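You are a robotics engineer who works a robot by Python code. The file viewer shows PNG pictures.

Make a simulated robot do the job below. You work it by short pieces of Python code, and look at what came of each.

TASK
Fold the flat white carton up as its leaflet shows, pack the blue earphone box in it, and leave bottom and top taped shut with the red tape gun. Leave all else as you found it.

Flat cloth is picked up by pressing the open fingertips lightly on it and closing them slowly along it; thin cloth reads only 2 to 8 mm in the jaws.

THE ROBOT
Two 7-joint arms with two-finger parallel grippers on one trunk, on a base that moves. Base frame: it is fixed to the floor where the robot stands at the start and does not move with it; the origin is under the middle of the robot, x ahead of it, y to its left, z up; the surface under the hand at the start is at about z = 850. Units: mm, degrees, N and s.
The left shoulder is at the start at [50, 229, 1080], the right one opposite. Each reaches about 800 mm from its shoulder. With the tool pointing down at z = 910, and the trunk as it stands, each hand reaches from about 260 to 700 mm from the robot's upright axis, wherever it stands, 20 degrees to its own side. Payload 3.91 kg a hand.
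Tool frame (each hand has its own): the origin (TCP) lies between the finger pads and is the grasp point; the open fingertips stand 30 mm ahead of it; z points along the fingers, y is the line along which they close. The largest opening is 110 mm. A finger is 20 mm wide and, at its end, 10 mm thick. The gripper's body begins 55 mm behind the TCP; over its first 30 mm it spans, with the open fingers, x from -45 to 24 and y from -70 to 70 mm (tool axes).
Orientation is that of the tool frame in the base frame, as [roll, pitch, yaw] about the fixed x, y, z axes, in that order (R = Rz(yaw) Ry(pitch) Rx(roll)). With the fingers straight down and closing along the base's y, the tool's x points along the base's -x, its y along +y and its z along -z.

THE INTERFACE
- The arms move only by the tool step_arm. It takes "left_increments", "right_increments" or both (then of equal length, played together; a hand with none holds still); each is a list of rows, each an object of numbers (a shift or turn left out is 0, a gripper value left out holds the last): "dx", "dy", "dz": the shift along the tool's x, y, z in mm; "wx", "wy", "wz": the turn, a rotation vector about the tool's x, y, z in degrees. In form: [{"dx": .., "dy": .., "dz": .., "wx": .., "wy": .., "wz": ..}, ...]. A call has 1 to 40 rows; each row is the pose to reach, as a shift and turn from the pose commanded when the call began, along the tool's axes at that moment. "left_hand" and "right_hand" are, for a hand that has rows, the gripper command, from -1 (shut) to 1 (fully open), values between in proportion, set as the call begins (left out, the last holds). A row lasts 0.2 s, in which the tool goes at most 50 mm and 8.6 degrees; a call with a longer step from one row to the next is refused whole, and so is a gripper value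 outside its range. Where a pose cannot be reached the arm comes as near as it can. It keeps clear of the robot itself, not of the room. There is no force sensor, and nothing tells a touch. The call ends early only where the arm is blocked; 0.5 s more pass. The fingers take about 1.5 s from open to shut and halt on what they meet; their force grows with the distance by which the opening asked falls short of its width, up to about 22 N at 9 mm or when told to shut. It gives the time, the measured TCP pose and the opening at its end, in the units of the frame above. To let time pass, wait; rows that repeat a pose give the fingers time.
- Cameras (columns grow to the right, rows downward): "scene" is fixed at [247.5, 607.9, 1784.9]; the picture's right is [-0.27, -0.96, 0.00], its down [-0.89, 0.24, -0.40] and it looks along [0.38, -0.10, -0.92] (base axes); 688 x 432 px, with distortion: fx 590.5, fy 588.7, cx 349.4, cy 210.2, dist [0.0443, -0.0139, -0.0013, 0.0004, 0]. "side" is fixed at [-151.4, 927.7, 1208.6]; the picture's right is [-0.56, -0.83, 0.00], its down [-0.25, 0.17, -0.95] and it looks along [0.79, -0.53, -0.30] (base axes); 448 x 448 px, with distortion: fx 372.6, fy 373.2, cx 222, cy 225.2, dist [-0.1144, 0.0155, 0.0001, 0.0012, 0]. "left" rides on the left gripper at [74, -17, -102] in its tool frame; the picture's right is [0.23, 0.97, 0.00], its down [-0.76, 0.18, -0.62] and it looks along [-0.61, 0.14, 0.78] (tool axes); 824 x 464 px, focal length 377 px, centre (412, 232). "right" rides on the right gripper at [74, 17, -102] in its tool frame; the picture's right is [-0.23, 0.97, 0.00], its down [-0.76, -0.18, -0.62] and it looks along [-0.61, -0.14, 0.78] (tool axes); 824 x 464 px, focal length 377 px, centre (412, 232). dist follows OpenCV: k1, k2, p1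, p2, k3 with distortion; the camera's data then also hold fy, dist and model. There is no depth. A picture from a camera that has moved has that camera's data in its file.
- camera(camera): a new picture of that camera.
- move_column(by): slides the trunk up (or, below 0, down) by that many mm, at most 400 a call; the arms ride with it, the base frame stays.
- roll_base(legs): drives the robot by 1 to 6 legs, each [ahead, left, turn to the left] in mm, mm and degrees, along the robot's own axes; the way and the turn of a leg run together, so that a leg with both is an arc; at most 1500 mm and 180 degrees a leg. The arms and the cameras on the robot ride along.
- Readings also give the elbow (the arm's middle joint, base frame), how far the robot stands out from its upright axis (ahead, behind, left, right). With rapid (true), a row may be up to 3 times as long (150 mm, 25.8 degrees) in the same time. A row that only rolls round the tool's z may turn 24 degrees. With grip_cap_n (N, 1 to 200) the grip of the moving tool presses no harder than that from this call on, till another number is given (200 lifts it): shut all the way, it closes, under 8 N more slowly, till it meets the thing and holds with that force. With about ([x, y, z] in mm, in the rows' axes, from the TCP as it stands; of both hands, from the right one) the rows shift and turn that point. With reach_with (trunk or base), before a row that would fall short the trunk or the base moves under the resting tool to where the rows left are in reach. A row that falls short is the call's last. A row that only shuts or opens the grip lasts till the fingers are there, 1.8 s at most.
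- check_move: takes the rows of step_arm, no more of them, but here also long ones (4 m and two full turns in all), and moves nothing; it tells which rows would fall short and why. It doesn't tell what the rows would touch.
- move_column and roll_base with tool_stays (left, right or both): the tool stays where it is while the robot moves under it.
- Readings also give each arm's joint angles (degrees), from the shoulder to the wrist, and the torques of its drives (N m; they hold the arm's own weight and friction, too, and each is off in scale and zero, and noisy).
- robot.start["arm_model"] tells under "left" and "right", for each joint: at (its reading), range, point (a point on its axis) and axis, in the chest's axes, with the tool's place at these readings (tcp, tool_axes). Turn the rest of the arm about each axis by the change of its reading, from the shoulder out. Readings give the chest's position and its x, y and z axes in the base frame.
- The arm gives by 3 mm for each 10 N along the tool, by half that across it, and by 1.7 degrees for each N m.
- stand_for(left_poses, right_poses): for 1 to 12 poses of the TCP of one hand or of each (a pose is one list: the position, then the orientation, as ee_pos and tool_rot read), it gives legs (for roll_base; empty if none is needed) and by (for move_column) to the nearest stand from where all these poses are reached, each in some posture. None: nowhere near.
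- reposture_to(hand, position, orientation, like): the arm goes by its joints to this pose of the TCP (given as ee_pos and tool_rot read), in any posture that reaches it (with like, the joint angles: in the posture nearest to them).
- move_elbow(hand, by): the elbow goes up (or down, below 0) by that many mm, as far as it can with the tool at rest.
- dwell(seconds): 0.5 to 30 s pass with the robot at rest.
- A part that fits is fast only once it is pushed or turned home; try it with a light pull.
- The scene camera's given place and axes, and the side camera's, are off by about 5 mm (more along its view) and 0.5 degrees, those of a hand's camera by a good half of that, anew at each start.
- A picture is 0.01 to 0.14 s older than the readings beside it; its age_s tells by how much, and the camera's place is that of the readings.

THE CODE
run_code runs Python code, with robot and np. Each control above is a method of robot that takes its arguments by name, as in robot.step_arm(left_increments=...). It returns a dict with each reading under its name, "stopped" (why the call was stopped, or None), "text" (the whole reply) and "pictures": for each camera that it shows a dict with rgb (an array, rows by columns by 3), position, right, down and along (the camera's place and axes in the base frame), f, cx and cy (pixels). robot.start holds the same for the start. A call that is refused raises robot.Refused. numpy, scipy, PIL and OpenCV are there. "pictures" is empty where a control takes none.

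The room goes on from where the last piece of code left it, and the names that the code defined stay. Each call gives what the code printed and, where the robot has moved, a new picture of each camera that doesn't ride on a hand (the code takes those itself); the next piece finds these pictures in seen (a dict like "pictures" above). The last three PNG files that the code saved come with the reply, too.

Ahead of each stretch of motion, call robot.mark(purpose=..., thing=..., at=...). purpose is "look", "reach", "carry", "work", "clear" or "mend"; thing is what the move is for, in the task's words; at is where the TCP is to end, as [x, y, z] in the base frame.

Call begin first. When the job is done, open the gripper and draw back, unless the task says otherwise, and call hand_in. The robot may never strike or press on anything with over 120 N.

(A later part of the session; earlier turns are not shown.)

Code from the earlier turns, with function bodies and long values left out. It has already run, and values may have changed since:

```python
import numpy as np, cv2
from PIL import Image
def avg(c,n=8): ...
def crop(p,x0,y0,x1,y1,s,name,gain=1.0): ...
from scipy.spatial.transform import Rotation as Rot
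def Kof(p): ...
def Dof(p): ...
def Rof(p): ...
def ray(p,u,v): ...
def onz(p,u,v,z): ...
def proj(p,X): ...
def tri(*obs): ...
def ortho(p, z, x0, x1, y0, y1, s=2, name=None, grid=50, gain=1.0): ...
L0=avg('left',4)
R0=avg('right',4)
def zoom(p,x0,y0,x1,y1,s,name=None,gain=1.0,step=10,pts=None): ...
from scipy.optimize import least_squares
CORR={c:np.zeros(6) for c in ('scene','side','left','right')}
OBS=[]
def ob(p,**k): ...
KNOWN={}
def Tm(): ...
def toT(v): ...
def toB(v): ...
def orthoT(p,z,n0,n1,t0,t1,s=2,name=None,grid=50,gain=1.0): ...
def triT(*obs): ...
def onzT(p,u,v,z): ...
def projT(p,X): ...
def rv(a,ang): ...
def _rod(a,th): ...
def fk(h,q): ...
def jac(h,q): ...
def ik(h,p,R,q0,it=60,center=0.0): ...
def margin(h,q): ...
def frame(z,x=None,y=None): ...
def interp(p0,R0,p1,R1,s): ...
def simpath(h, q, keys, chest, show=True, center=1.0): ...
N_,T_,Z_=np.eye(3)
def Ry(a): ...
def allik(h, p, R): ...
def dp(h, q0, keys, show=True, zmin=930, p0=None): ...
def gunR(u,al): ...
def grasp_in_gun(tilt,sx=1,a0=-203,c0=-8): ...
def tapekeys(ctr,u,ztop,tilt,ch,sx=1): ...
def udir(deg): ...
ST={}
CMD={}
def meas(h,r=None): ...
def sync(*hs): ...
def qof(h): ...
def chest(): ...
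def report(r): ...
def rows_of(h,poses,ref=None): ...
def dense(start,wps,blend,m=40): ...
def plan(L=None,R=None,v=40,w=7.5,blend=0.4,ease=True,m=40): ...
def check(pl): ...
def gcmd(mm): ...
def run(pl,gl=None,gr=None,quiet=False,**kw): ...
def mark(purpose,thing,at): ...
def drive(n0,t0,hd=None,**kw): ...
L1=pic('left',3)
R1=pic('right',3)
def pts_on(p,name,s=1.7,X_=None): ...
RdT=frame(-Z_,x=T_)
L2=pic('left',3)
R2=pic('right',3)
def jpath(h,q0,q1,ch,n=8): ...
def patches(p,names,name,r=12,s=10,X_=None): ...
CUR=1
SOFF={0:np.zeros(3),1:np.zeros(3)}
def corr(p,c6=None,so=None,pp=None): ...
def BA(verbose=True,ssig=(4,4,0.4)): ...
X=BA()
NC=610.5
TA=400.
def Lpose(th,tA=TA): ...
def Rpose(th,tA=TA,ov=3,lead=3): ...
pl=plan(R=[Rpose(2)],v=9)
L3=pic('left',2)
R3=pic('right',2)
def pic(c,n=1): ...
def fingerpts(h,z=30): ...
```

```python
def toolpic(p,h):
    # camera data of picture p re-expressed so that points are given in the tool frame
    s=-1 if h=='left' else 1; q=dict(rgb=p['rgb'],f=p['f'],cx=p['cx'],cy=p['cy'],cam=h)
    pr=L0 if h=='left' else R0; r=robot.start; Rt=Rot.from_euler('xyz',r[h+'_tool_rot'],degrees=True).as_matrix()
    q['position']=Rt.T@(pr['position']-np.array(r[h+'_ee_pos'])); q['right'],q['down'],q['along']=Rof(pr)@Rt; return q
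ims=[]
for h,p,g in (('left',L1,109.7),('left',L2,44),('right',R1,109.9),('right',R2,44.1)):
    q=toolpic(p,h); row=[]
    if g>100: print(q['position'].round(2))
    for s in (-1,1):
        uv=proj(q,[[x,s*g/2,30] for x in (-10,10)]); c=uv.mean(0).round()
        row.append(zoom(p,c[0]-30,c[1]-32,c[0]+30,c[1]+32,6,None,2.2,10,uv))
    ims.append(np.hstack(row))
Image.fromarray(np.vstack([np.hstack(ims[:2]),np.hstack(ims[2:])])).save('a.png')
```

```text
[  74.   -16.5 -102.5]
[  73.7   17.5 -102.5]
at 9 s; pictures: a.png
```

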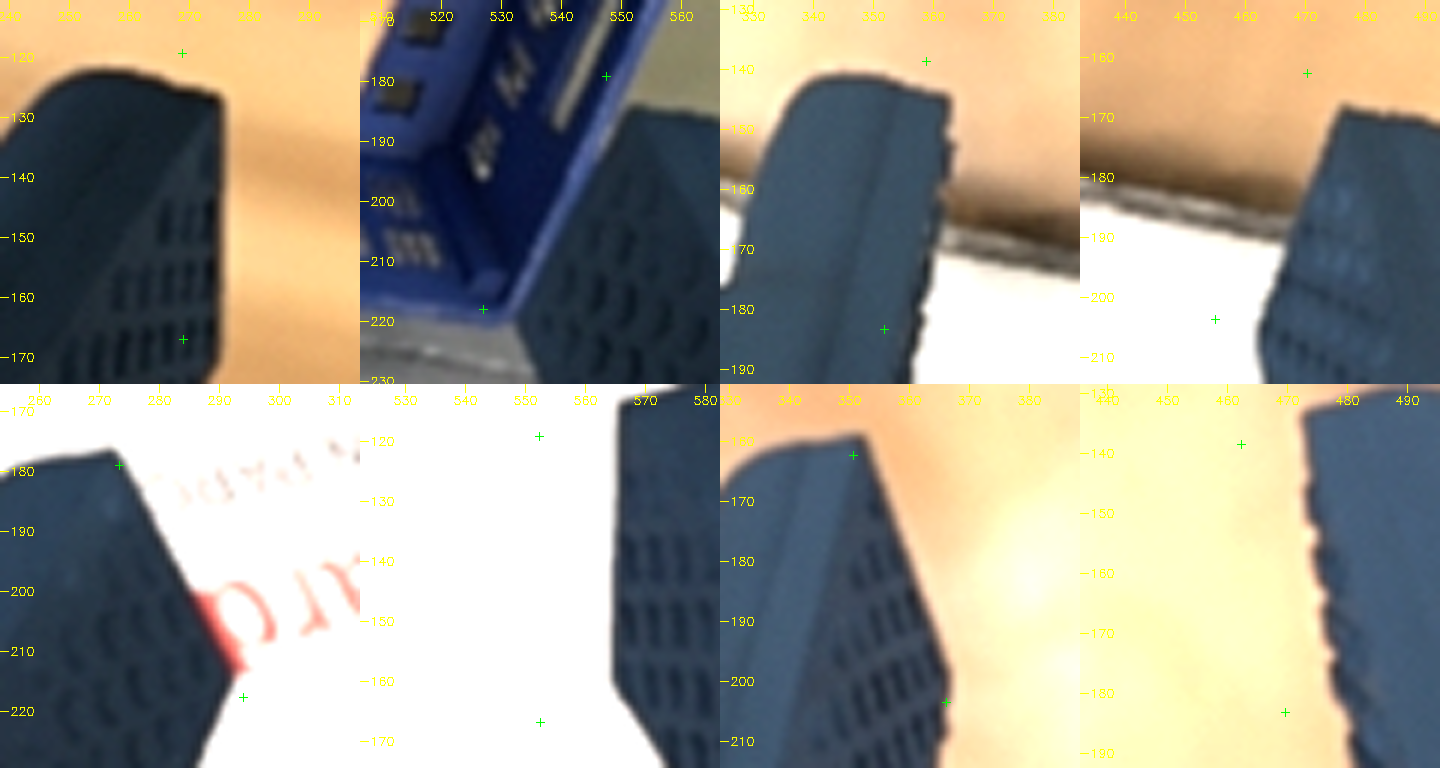

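```python
TPs={}
for h,p in (('left',L1),('right',R1)):
    q=toolpic(p,h); q['position']=np.array([73.9,-17 if h=='left' else 17,-102.4]); TPs[h]=q
FO=[('left',109.7,-1,1,275.6,126.5),('left',109.7,-1,-1,275.3,170.5),('left',109.7,1,1,551.5,184),('left',109.7,1,-1,532.5,219.5),('left',44,-1,1,362.7,144.3),('left',44,1,1,476,168),('left',44,1,-1,461.7,207),
('right',109.9,-1,1,272.5,176.3),('right',109.9,-1,-1,293,212.5),('right',109.9,1,1,565.5,113.5),('right',109.9,1,-1,564.5,160.5),('right',44.1,-1,1,352.5,158.8),('right',44.1,-1,-1,367,199),('right',44.1,1,1,472.5,133)]
for i,(h,g,s,sx,u,v) in enumerate(FO):
    KNOWN['f%d'%i]=(np.array([sx*9.8,s*g/2,30.]),np.array([.5,.4,.7])); OBS.append(('f%d'%i,TPs[h],np.array([u,v])))
X=BA()
for n,v in X.items(): print(n,(v if n[0]=='f' and n[1].isdigit() else toT(v)).round(1),end='; ')
print()
print('NL',onzT(L3,66,149,855.7),'FL',onzT(L3,686,263,856),'A',onzT(L3,420,203,856),'NR',onzT(R3,77,223,862.5),'Cn',onzT(R3,281,188,862),'Cf',onzT(R3,565,130,862))
```

```text
scene [ 0.82 -0.74 -0.    0.07  6.43 -0.97]
side [ 0.27 -0.5   0.26  0.89  2.84 -0.4 ]
left [-0.19  0.14 -0.25 -1.44 -1.04 -0.88]
right [ 0.09 -0.06  0.05 -1.57  0.67  6.59]
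rms 0.5279977913042726 stands {0: array([-0.74, -0.72, -0.04]), 1: array([0., 0., 0.])}
[[-0.01 -0.08 -0.02  0.28 -0.04 -0.24]
 [ 0.01  0.07  0.01 -0.35  0.04  0.  ]
 [ 0.02  0.13  0.02 -1.01  0.19  0.1 ]
 [-0.   -0.06 -0.01  0.13  0.03  0.21]
 [-0.03  0.   -0.   -0.01 -0.29 -0.4 ]
 [-0.01 -0.   -0.01 -0.   -0.12  0.07]]
Af [661.6 384.7 851. ]; Cf [662.8 -28.2 858.7]; Cn [560.4 -27.9 859.3]; FL [744.5 380.2 853.3]; FLb [747.2 381.3 852. ]; FR [747.9 -24.1 860. ]; NL [479.6 379.9 853. ]; NLb [475.7 380.1 849.5]; NR [475.  -23.6 860.9]; f0 [  9.6 -54.9  29.8]; f1 [ -9.5 -55.   30.3]; f10 [-9.5 55.1 30.2]; f11 [  9.6 -22.3  29.6]; f12 [ -9.3 -22.6  30.2]; f13 [ 9.6 22.6 29.7]; f2 [ 9.5 54.7 30. ]; f3 [-9.4 54.9 30.4]; f4 [  9.7 -22.6  29.9]; f5 [ 9.7 22.2 29.7]; f6 [-9.6 22.4 30. ]; f7 [  9.5 -55.   29.7]; f8 [ -9.1 -55.   30.6]; f9 [ 9.4 54.9 29.7]; fiL [662.9 210.6 859.6]; fsL [746.9 210.2 860.5]; fsS [743.2 216.4 860.1]; lfBL [813.7 400.5 852.4]; lfBR [809.9 -17.8 853.1]; lfTL [ 963.8  400.3 1110.5]; niL [559.2 210.3 859.8]; niS [563.3 215.8 860.3]; nsL [475.  210.6 860.1]; nsS [479.1 216.2 859.6]; sp1 [493.5  -4.6 860.8]; sp2 [533.5  83.3 860.2]; 
NL [479.1 396.3 855.7] FL [737.7 397.1 856. ] A [611.2 402.2 856. ] NR [478.4  -6.6 862.5] Cn [562.3 -10.  862. ] Cf [662.5 -10.3 862. ]
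at 9 s; pictures: none, as the robot has not moved
```

```python
ZT=847.5
def Lpose(th,tA=TA):
    tilt=np.interp(th,[0,25,60,110],[0,0,20,42]); R=rv(N_,-tilt)@RdT
    zl=ZT+1.3; low=R@np.array([10,0,30.]); lead=R@np.array([-10,0,30.])
    return np.array([NC,tA-lead[1],zl-low[2]]),R
mark('work','white carton',Rpose(14,ov=7)[0])
pl=plan(L=[Lpose(2),Lpose(2),Lpose(2),Lpose(2)],R=[Rpose(2,ov=4),Rpose(2,ov=7),Rpose(7,ov=7),Rpose(14,ov=7)],v=7,blend=0.3); run(pl)
L3=pic('left',1);R3=pic('right',1)
Image.fromarray(L3['rgb']).save('a.png');Image.fromarray(R3['rgb']).save('b.png')
```

```text
l [608.4 415.2 879.9] z [ 0.  0. -1.] gap 44.0 dev [-2.1  5.2  1.1] 0.1 deg 
   q [-66, 147, 50, 83, 114, -68, -51] tq [13.32, 3.06, 5.4, -0.74, 0.41, 0.39, -0.08] elb [ 378.  575. 1176.]
r [610.1 -13.5 919.4] z [-0.01 -0.01 -1.  ] gap 44.1 dev [-0.4 -2.6 -0. ] 0.8 deg 
   q [102, 35, -104, 81, -79, 85, -46] tq [14.49, -3.56, 8.17, -0.04, 0.93, -0.97, 0.28] elb [ 381. -204. 1133.]
chest [  75.7  191.8 1080. ] base [15.8, 207.2, 16.6] t 11.1
at 11 s; pictures: scene, side, a.png, b.png
```

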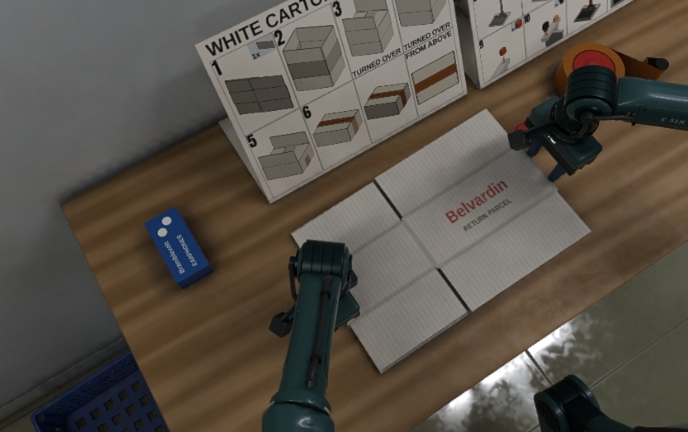

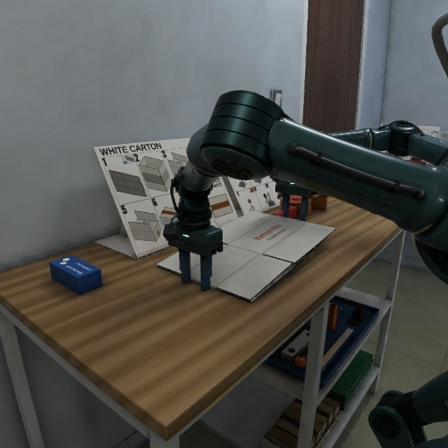

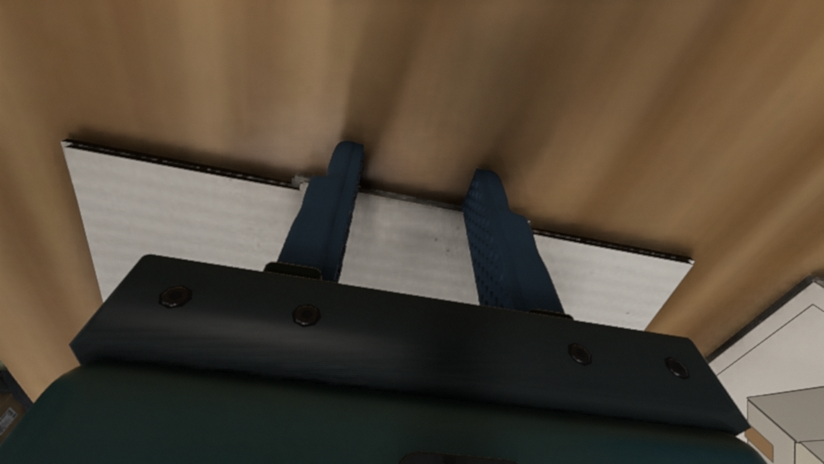

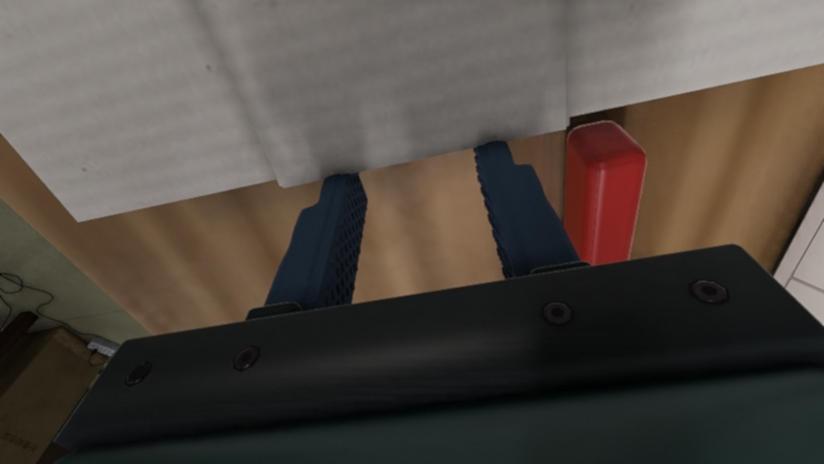

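```python
D1=pic('side',2)
mark('work','white carton',Rpose(16,ov=19)[0])
pl=plan(R=[Rpose(16,ov=19)],v=4); run(pl)
D2=pic('side',2)
Image.fromarray(np.vstack([zoom(D1,200,205,350,305,6,None,1.2),zoom(D2,200,205,350,305,6,None,1.2)])).save('a.png')
```

```text
l [607.2 417.9 879.4] z [-0.    0.02 -1.  ] gap 44.0 dev [-3.3  7.9  0.6] 0.9 deg 
   q [-66, 147, 49, 83, 114, -68, -51] tq [13.31, 6.49, 8.21, 1.02, 1.69, 1.42, 0.08] elb [ 376.  573. 1178.]
r [609.6  -7.1 925.4] z [-0.   -0.02 -1.  ] gap 44.1 dev [-0.9 -9.6  0.2] 1.4 deg 
   q [103, 34, -104, 81, -79, 86, -46] tq [14.15, -10.08, 10.37, 1.89, 2.62, -2.77, 0.46] elb [ 384. -198. 1135.]
chest [  74.7  190.8 1080.4] base [15.8, 207.2, 16.6] t 12.5
at 13 s; pictures: scene, side, a.png
```

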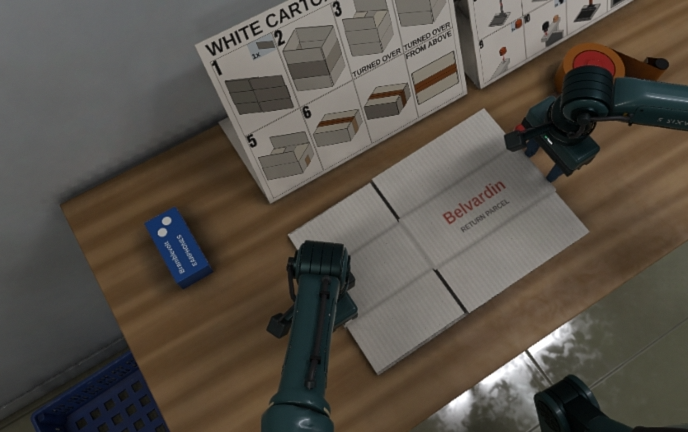

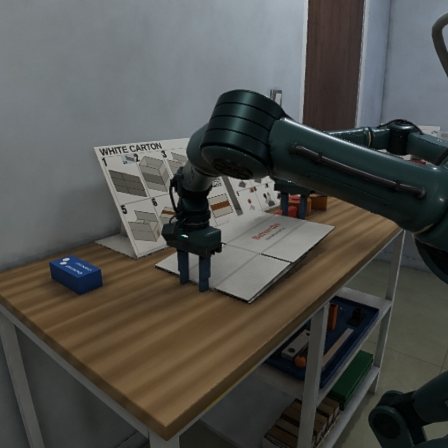

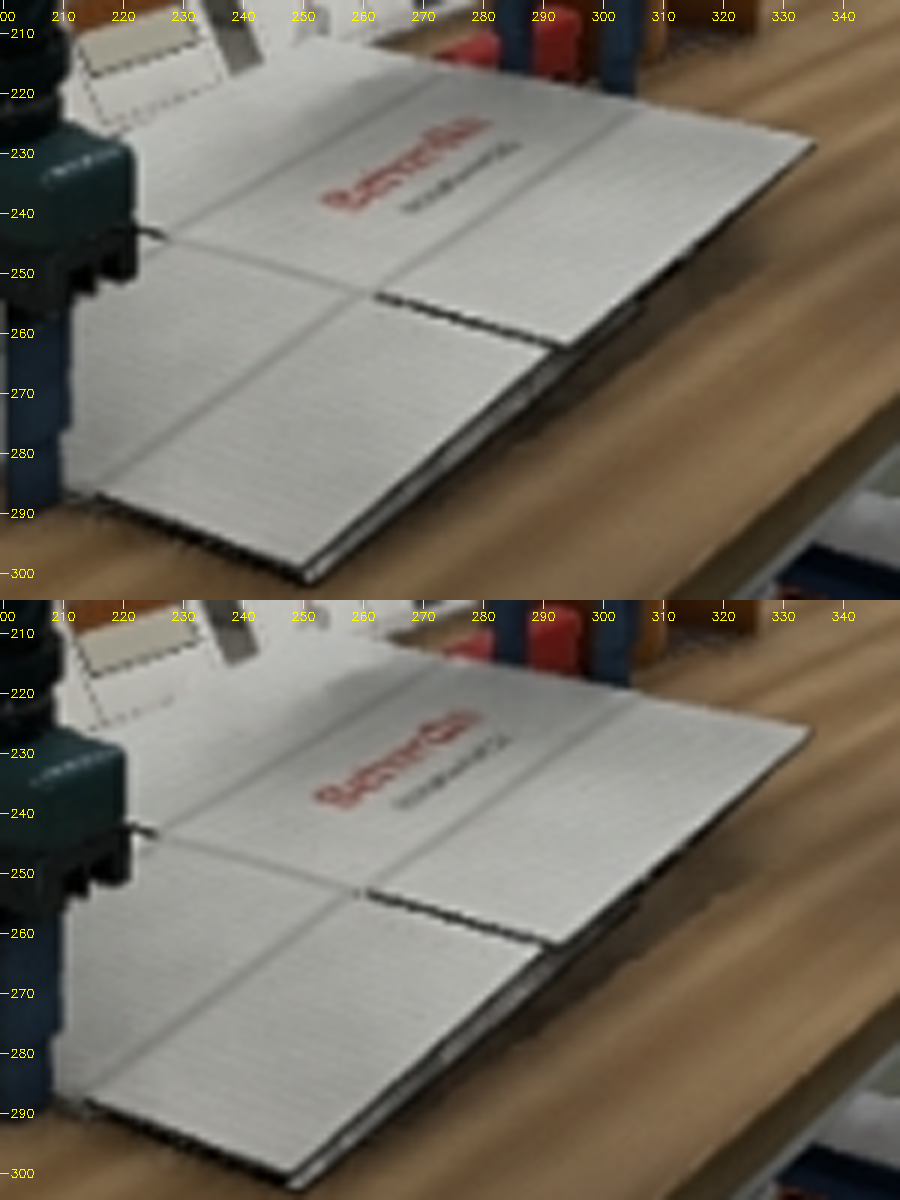

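```python
def about(pose,pt_tool,Rw,shift=(0,0,0)):
    p,R=pose; c=p+R@np.array(pt_tool,float); R2=Rw@R; return c+np.array(shift,float)-R2@np.array(pt_tool,float),R2
l1=about(CMD['left'],(-10,0,30),rv(N_,-14),(0,0,3.8)); r1=about(CMD['right'],(10,0,24),rv(N_,-5))
print(l1[1][:,2],r1[1][:,2])
l2=(l1[0]+[0,-5,0],l1[1]); r2=(r1[0]+[0,7,0],r1[1])
mark('work','white carton',r2[0])
pl=plan(L=[l1,l2],R=[r1,r2],v=4,w=5,blend=0.2); run(pl)
D3=pic('side',2)
Image.fromarray(np.vstack([zoom(D2,200,205,350,305,6,None,1.2),zoom(D3,200,205,350,305,6,None,1.2)])).save('a.png')
```

```text
[ 0.         -0.2419219  -0.97029573] [ 0.         -0.08715574 -0.9961947 ]
l [609.9 424.3 881.4] z [-0.   -0.2  -0.98] gap 44.0 dev [-0.6 12.4  2.1] 2.2 deg 
   q [-66, 141, 49, 82, 125, -62, -62] tq [11.45, 11.65, 10.21, 3.42, 3.18, 2.02, 0.35] elb [ 364.  601. 1172.]
r [ 6.118e+02 -8.000e-01  9.261e+02] z [-0.   -0.12 -0.99] gap 44.1 dev [  1.3 -12.5   0.2] 1.8 deg 
   q [104, 30, -106, 80, -81, 89, -43] tq [11.87, -12.39, 11.13, 2.43, 3.35, -3.97, 0.37] elb [ 392. -179. 1141.]
chest [  74.7  191.5 1079.9] base [15.7, 207.2, 16.6] t 14.0
at 14 s; pictures: scene, side, a.png
```

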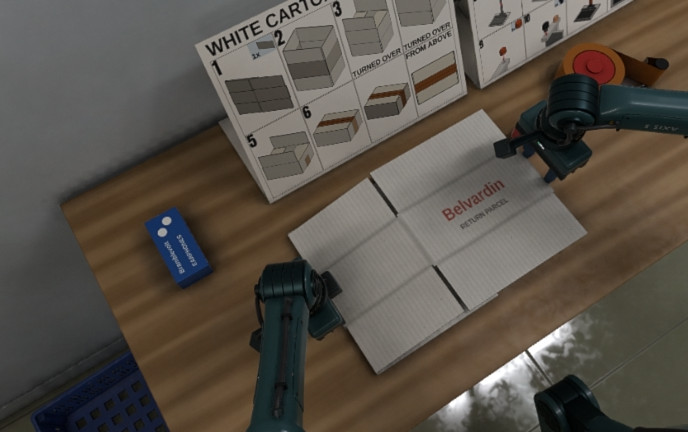

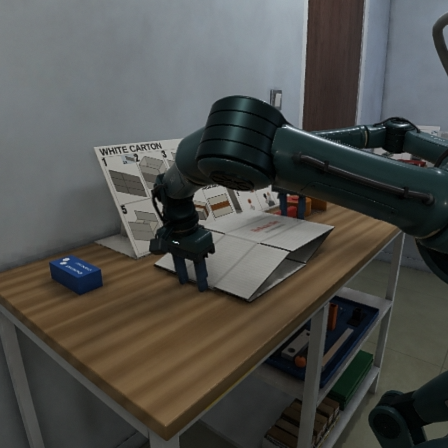

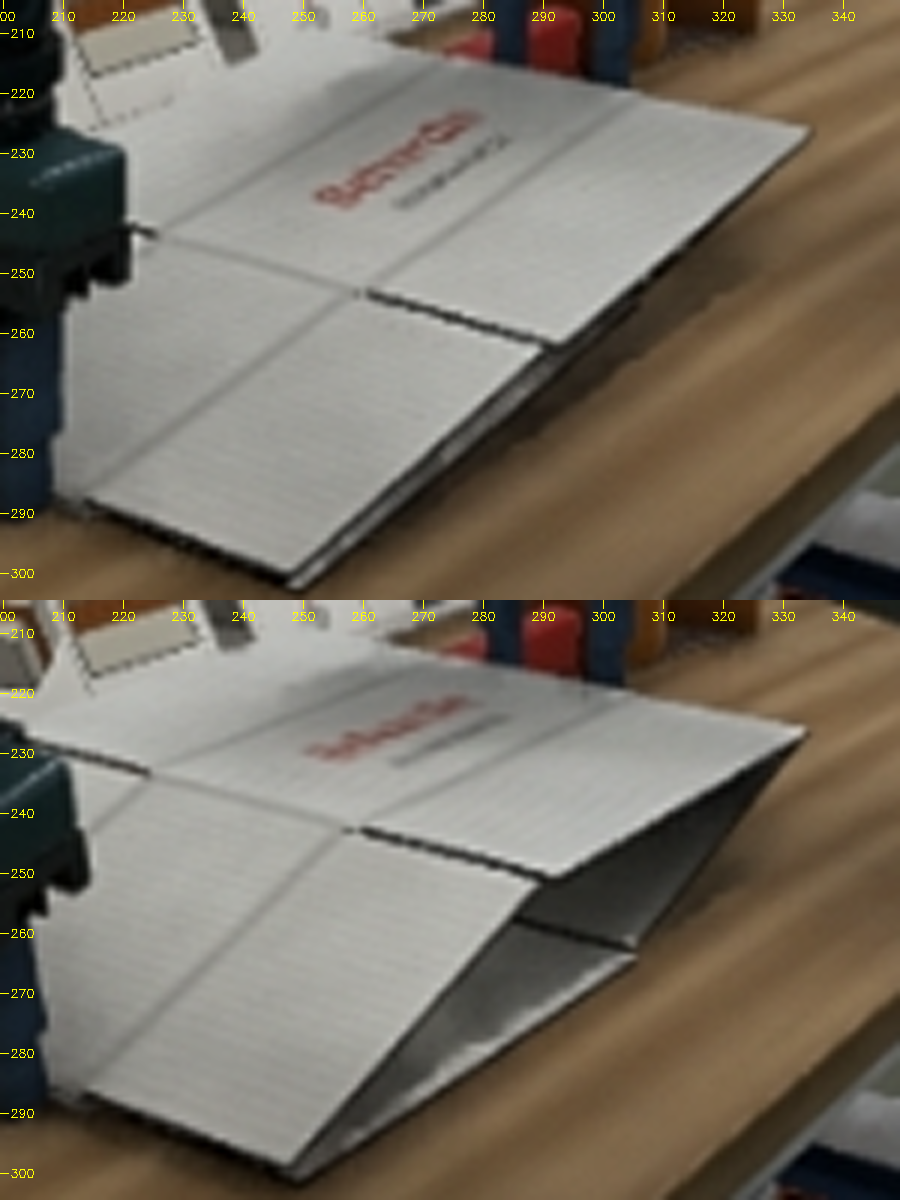

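```python
def Lpose(th,tA=397.):
    tilt=np.interp(th,[0,40,60,105,120],[14,14,22,46,50]); R=rv(N_,-tilt)@RdT
    zl=ZT+1.2; low=R@np.array([10,0,30.]); lead=R@np.array([-10,0,30.])
    return np.array([NC,tA-lead[1],zl-low[2]]),R
def Rpose(th,tA=397.,ov=0):
    a=np.radians(th); off=np.interp(th,[30,60,90,110],[1,2.5,4,7.5]); t=tA-off-241.5-171.5*np.cos(a)-3.7*np.sin(a)+ov
    z=ZT+3.7+171.5*np.sin(a)-np.interp(th,[20,60,90],[6,6,16]); R=rv(N_,-np.interp(th,[20,50],[5,0]))@RdT
    return np.array([NC,t,z])-R@np.array([9.6,0,30]),R
print(CMD['right'][0],[Rpose(t)[0].round(0) for t in (17,30,42)])
ths=[28,42,55,68,80,92,105]; ovs=[15,2,0,0,0,0,0]
pl=plan(L=[Lpose(t) for t in ths],R=[Rpose(t,ov=o) for t,o in zip(ths,ovs)],v=20,w=5,blend=0.5); check(pl)
mark('work','white carton',Rpose(105)[0])
run(pl)
```

```text
[610.5         11.65149142 925.94640409] [array([610., -18., 926.]), array([610.,  -4., 961.]), array([610.,  15., 990.])]
check (14 rows): left hand would fall short: row 13, 14 (row 13: joint 1, 5 at its end (1 is at the shoulder); short by 2.0 mm and 5.0 degrees; another posture of the arm reaches the last pose; with reach_with the robot looks for a place from which the rows are in reach)
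l [610.2 426.9 879.9] z [-0.   -0.63 -0.77] gap 43.6 dev [-0.3  1.3  3.2] 6.6 deg 
   q [-67, 136, 39, 77, 162, -57, -94] tq [12.44, 3.72, 4.64, -0.64, 0.48, -0.14, 0.04] elb [ 349.  622. 1158.]
r [ 610.8  173.2 1032.1] z [-0. -0. -1.] gap 44.1 dev [ 0.3 -6.8  1.2] 0.2 deg 
   q [110, 6, -98, 59, -70, 96, -37] tq [14.7, 0.49, 5.85, -2.14, -0.02, -0.17, 0.2] elb [ 414.  -53. 1186.]
chest [  74.2  191.1 1078.4] base [15.8, 207.2, 16.6] t 17.0
at 17 s; pictures: scene, side
```

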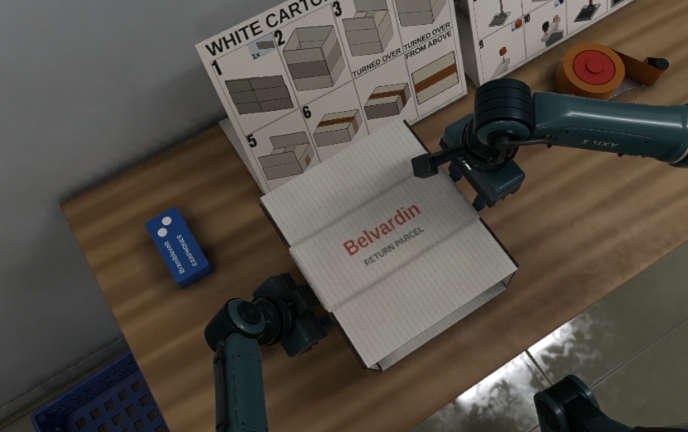

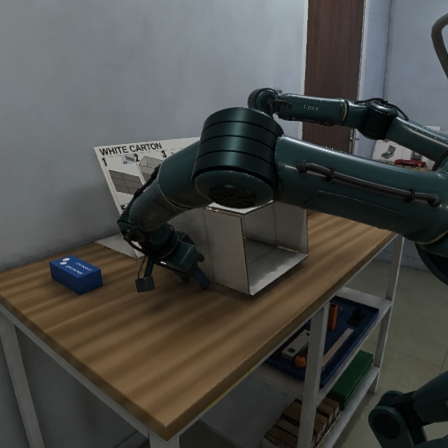

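```python
print(ST['r']['text'])
S1=pic('scene',3);D4=pic('side',3);L4=pic('left');R4=pic('right')
zoom(S1,250,110,530,385,4.5,'a.png',1.2,20); zoom(D4,190,190,320,305,8,'b.png',1.4)
Image.fromarray(np.vstack([L4['rgb'],R4['rgb']])).save('c.png')
```

```text
clock: 17.0
left_ee_pos: [457.7, 587.4, 879.9]
left_tool_rot: [-180.0, 39.4, 107.0]
left_finger_gap: 43.6
left_joint angles: [-66.8, 136.5, 39.1, 77.0, 162.4, -56.8, -94.3]
left_joint torques: [12.44, 3.72, 4.64, -0.64, 0.48, -0.14, 0.04]
left_elbow: [150.8, 696.7, 1157.9]
left hand out of reach, approached as far as the arm can: row 13 (row 13: joint 1, 5 at its end (1 is at the shoulder); short by 4.0 mm and 5.0 degrees)
right_ee_pos: [532.9, 345.2, 1032.1]
right_tool_rot: [-179.8, 0.1, 107.0]
right_finger_gap: 44.1
right_joint angles: [110.5, 5.7, -97.8, 59.3, -69.6, 95.7, -37.3]
right_joint torques: [14.7, 0.49, 5.85, -2.14, -0.02, -0.17, 0.2]
right_elbow: [411.6, 71.3, 1185.6]
left joints allow a turn about the tool's z of: [70.0, -260.0]
right joints allow a turn about the tool's z of: [220.0, -130.0]
trunk travel left (down, up): [-300.0, 203.0]
robot x, y, heading: [15.8, 207.2, 16.6]
stands out: [591.0, 295.0, 505.0, 307.0]
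chest position: [14.7, 204.5, 1078.4]
chest axes: [[0.9584, 0.2854, 0.0002], [-0.2854, 0.9584, -0.0001], [-0.0002, 0.0, 1.0]]
at 17 s; pictures: a.png, b.png, c.png
```

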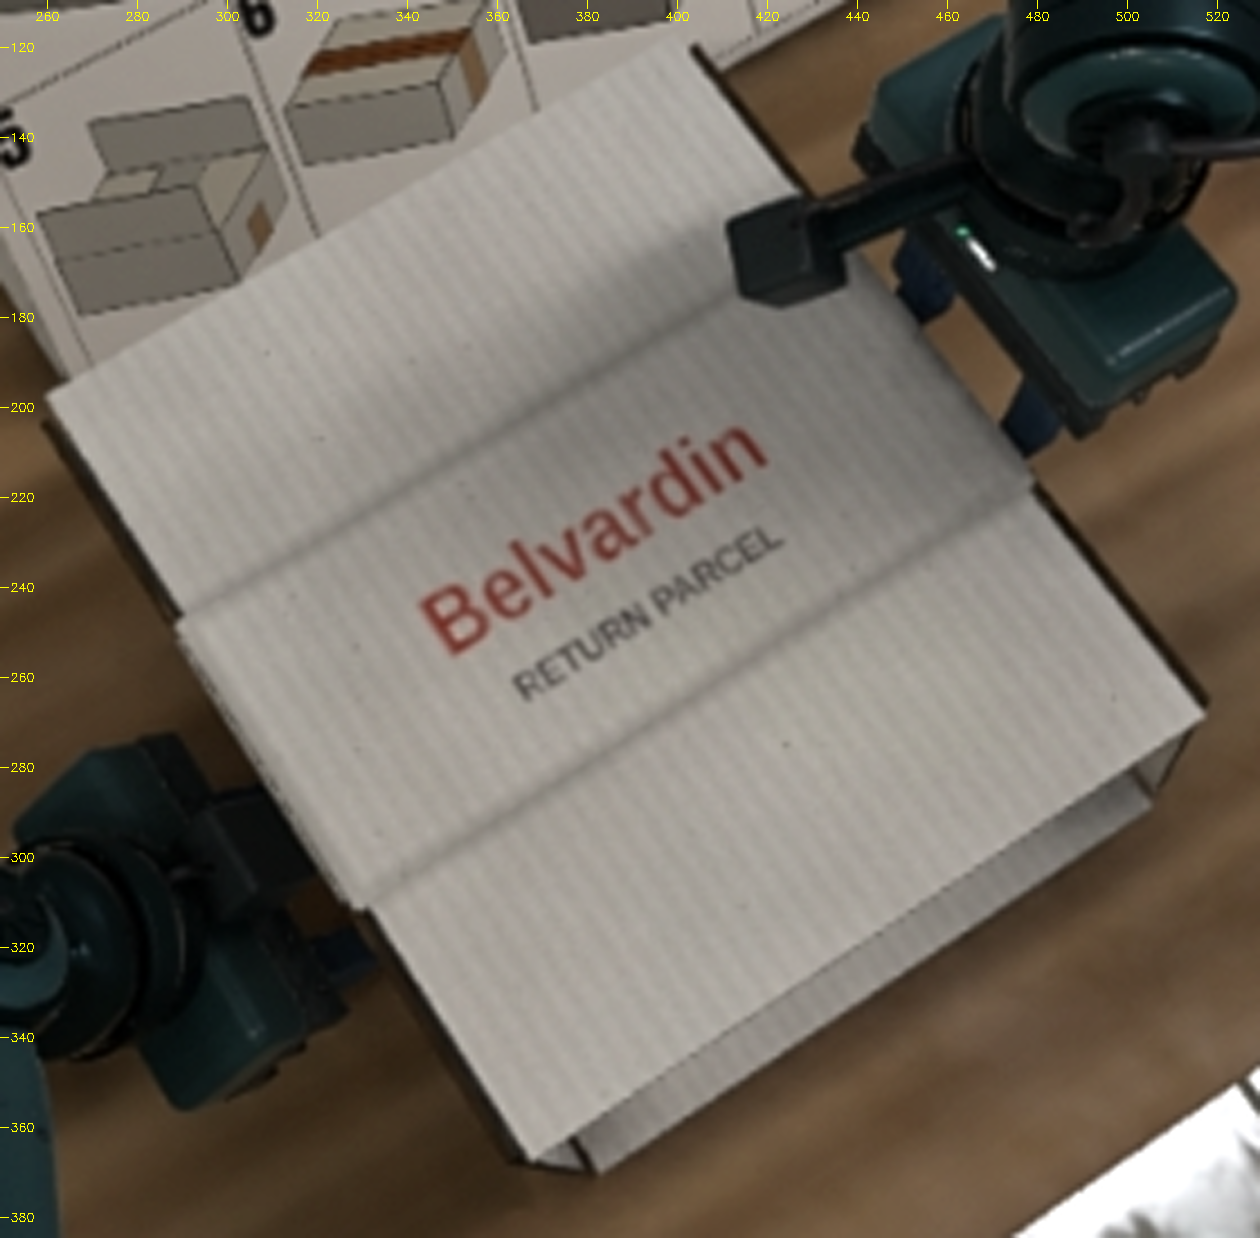

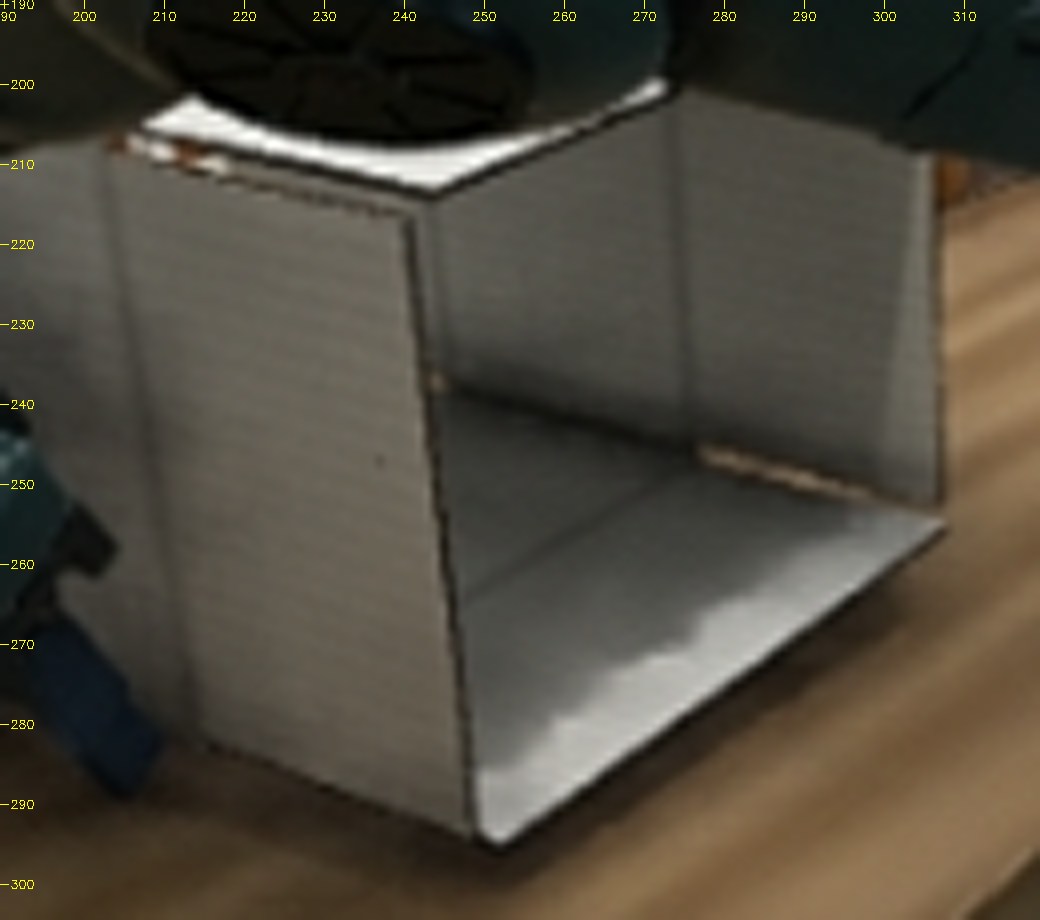

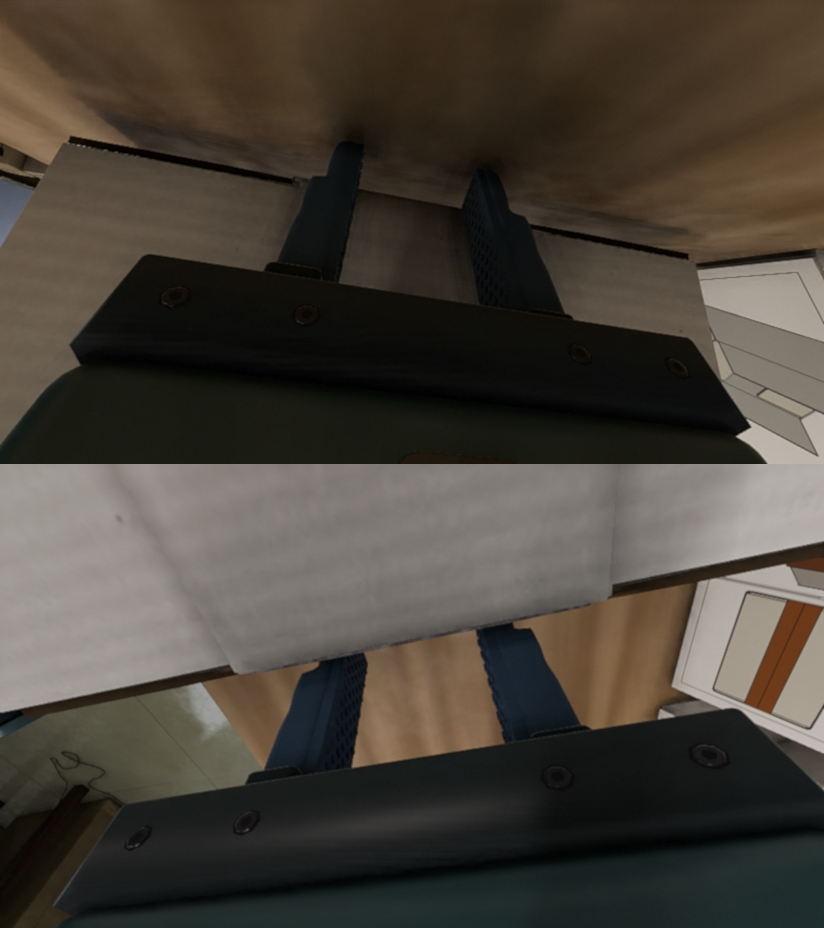

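```python
def run(pl,gl=None,gr=None,quiet=False,chk=True,**kw):
    n=len(next(iter(pl.values())))
    if chk:
        ix=np.unique(np.linspace(0,n-1,min(n,40)).round().astype(int))
        c=robot.check_move(**{h+'_increments':rows_of(h,[o[i] for i in ix]) for h,o in pl.items()})
        if 'every row is in reach' not in c['text']: raise RuntimeError('not run: '+c['text'])
    for i in range(0,n,40):
        a={h+'_increments':rows_of(h,o[i:i+40]) for h,o in pl.items()}
        if gl is not None: a['left_hand']=gcmd(gl)
        if gr is not None: a['right_hand']=gcmd(gr)
        r=robot.step_arm(**a,**kw); ST['r']=r
        for h,o in pl.items(): CMD[h]=o[min(i+40,n)-1]
        odd=[l for l in r['text'].split('\n') if any(w in l for w in ('out of reach','short','block','stopp','back'))]
        if r.get('stopped') or odd:
            print(odd); report(r); sync(*pl.keys()); raise RuntimeError('stopped')
    if not quiet: report(r)
    return r
def zp(x0,y0,s,c,r): return (x0+c/s-.5,y0+r/s-.5)
print('top NL',triT((S1,*zp(250,110,4.5,533,1160)),(D4,*zp(190,190,8,435,190))),'bot NL',triT((S1,*zp(250,110,4.5,598,1172)),(D4,*zp(190,190,8,500,843))),'bot NR',triT((S1,*zp(250,110,4.5,1152,805)),(D4,*zp(190,190,8,945,522))))
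CMD['right']=pl['right'][12]; sync('left')
p,R=CMD['right']
mark('clear','white carton',p+[0,-55,0])
run(plan(R=[(p+[0,-55,2],R)],v=14))
S2=pic('scene',3);D5=pic('side',3)
zoom(S2,250,110,560,385,4,'a.png',1.2,20); zoom(D5,190,190,330,305,8,'b.png',1.4)
```

```text
top NL (array([ 476.6,  430.5, 1032.1]), [0.3, 0.3]) bot NL (array([476.7, 395.9, 862. ]), [0.3, 0.3]) bot NR (array([475.5, 162.2, 871. ]), [0.3, 0.3])
l [610.  426.6 879.9] z [-0.   -0.63 -0.77] gap 43.9 dev [-0.2 -0.3  0. ] 0.0 deg 
   q [-67, 136, 39, 77, 162, -57, -94] tq [12.76, 3.34, 4.61, -0.4, 0.36, -0.06, -0.02] elb [ 349.  622. 1158.]
r [ 610.5  118.5 1032.3] z [-0.  0. -1.] gap 44.1 dev [ 0.   0.  -1.6] 0.1 deg 
   q [111, 15, -98, 67, -70, 96, -39] tq [15.3, -0.14, 5.6, -2.75, -0.14, 0.08, 0.14] elb [ 408.  -98. 1187.]
chest [  74.2  191.  1078.5] base [15.8, 207.3, 16.6] t 18.6
at 19 s; pictures: scene, side, a.png, b.png
```

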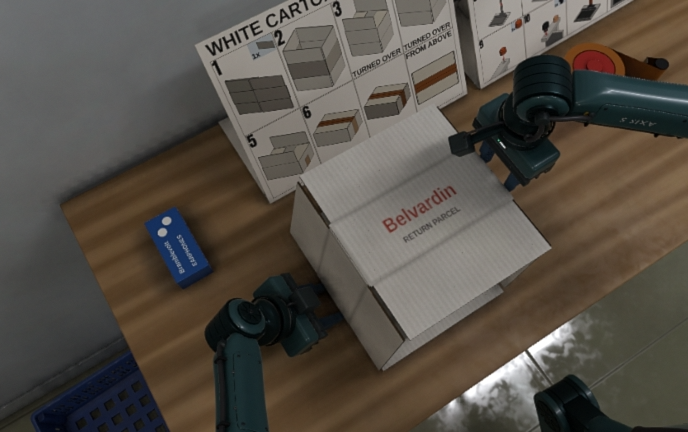

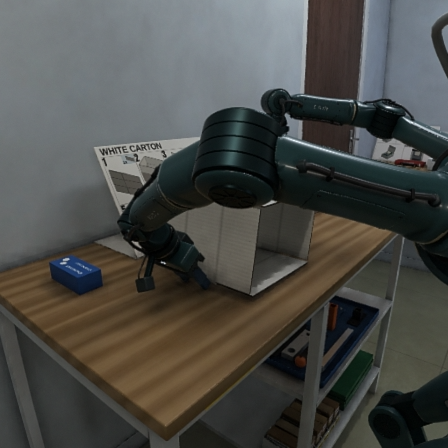

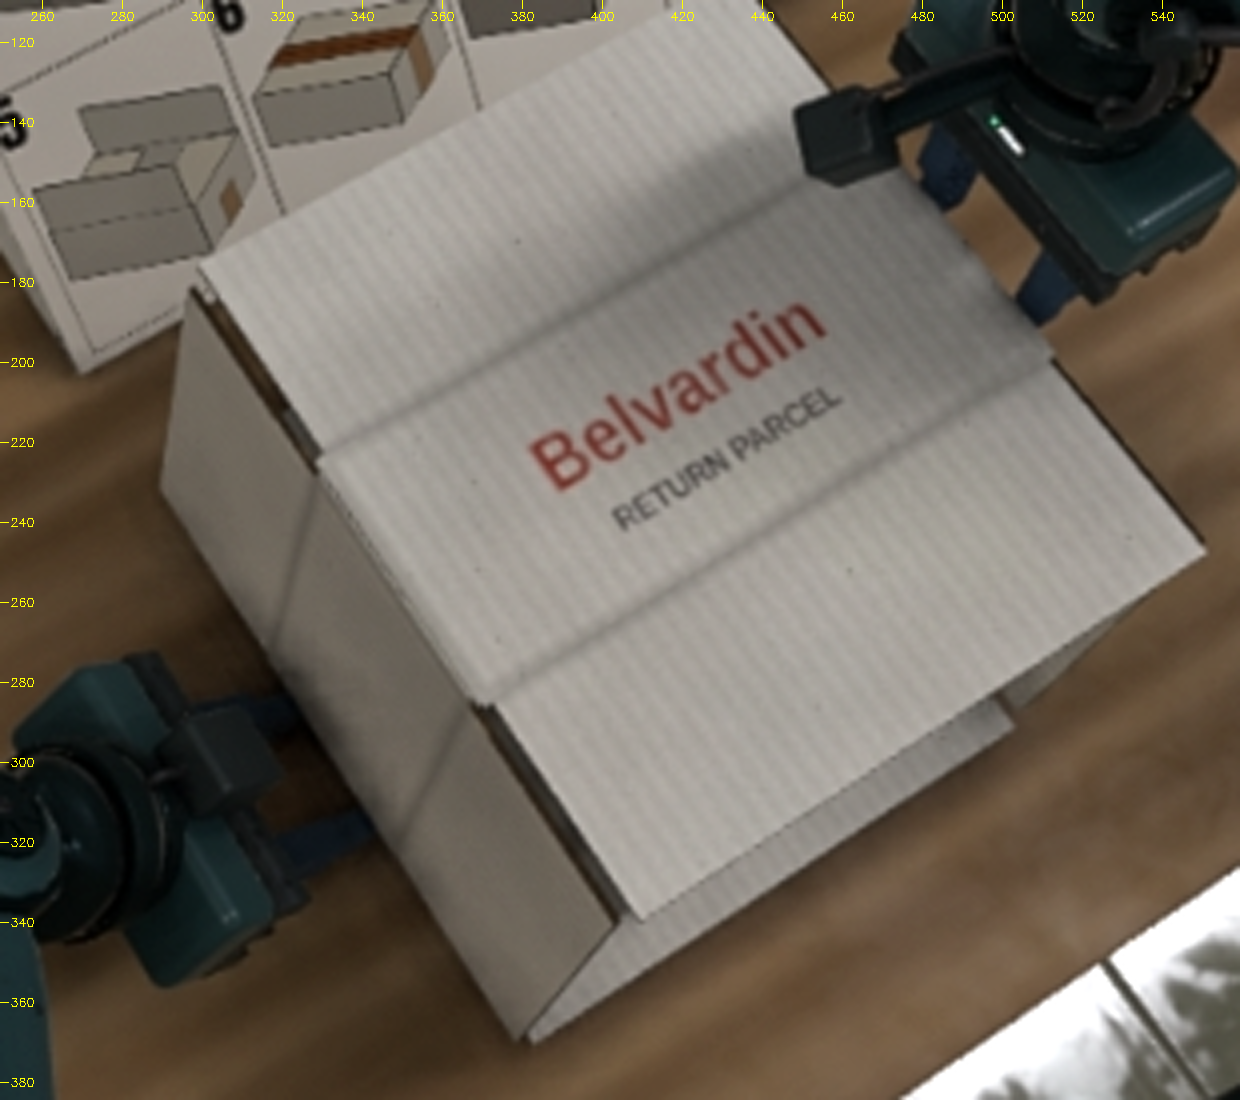

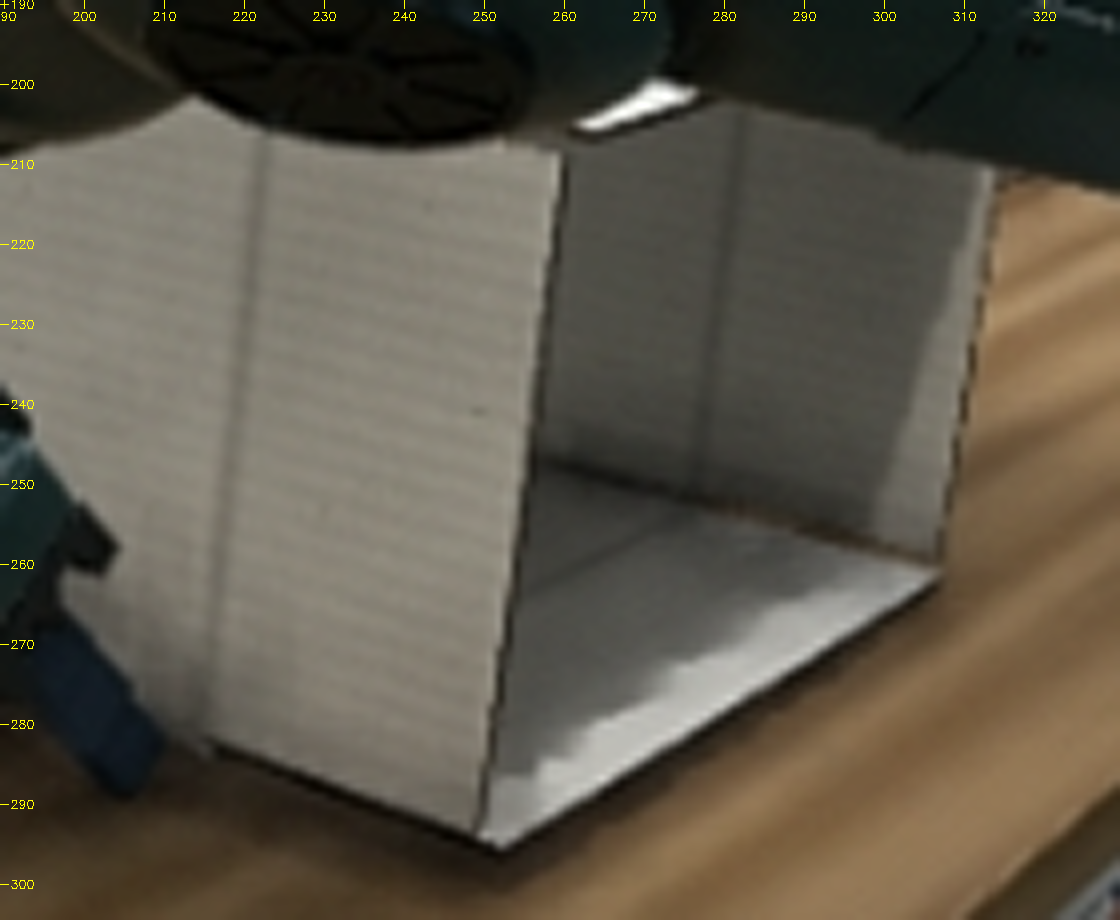

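```python
p1=Rpose(68); p2=Rpose(52)
p1=(p1[0]+[0,0,-6],p1[1]); p2=(p2[0]+[0,0,-10],p2[1])
mark('clear','white carton',p2[0])
run(plan(R=[p1,p2],v=18))
S2=pic('scene',3);D5=pic('side',3)
zoom(S2,250,90,590,385,3.6,'a.png',1.2,20); zoom(D5,190,190,330,305,8,'b.png',1.4)
```

```text
l [609.7 425.9 878. ] z [-0.   -0.64 -0.77] gap 43.9 dev [-0.5 -1.  -1.9] 0.2 deg 
   q [-67, 136, 39, 77, 162, -57, -94] tq [12.56, 3.01, 4.26, -0.92, 0.21, -0.04, 0.0] elb [ 349.  622. 1158.]
r [ 611.3   33.4 1001. ] z [-0.  0. -1.] gap 44.1 dev [ 0.8 -1.9  0.7] 0.1 deg 
   q [109, 28, -99, 76, -74, 93, -44] tq [14.62, -1.39, 6.1, -1.99, -0.03, 0.11, 0.22] elb [ 392. -169. 1168.]
chest [  74.1  190.9 1078.5] base [15.8, 207.2, 16.6] t 20.3
at 20 s; pictures: scene, side, a.png, b.png
```

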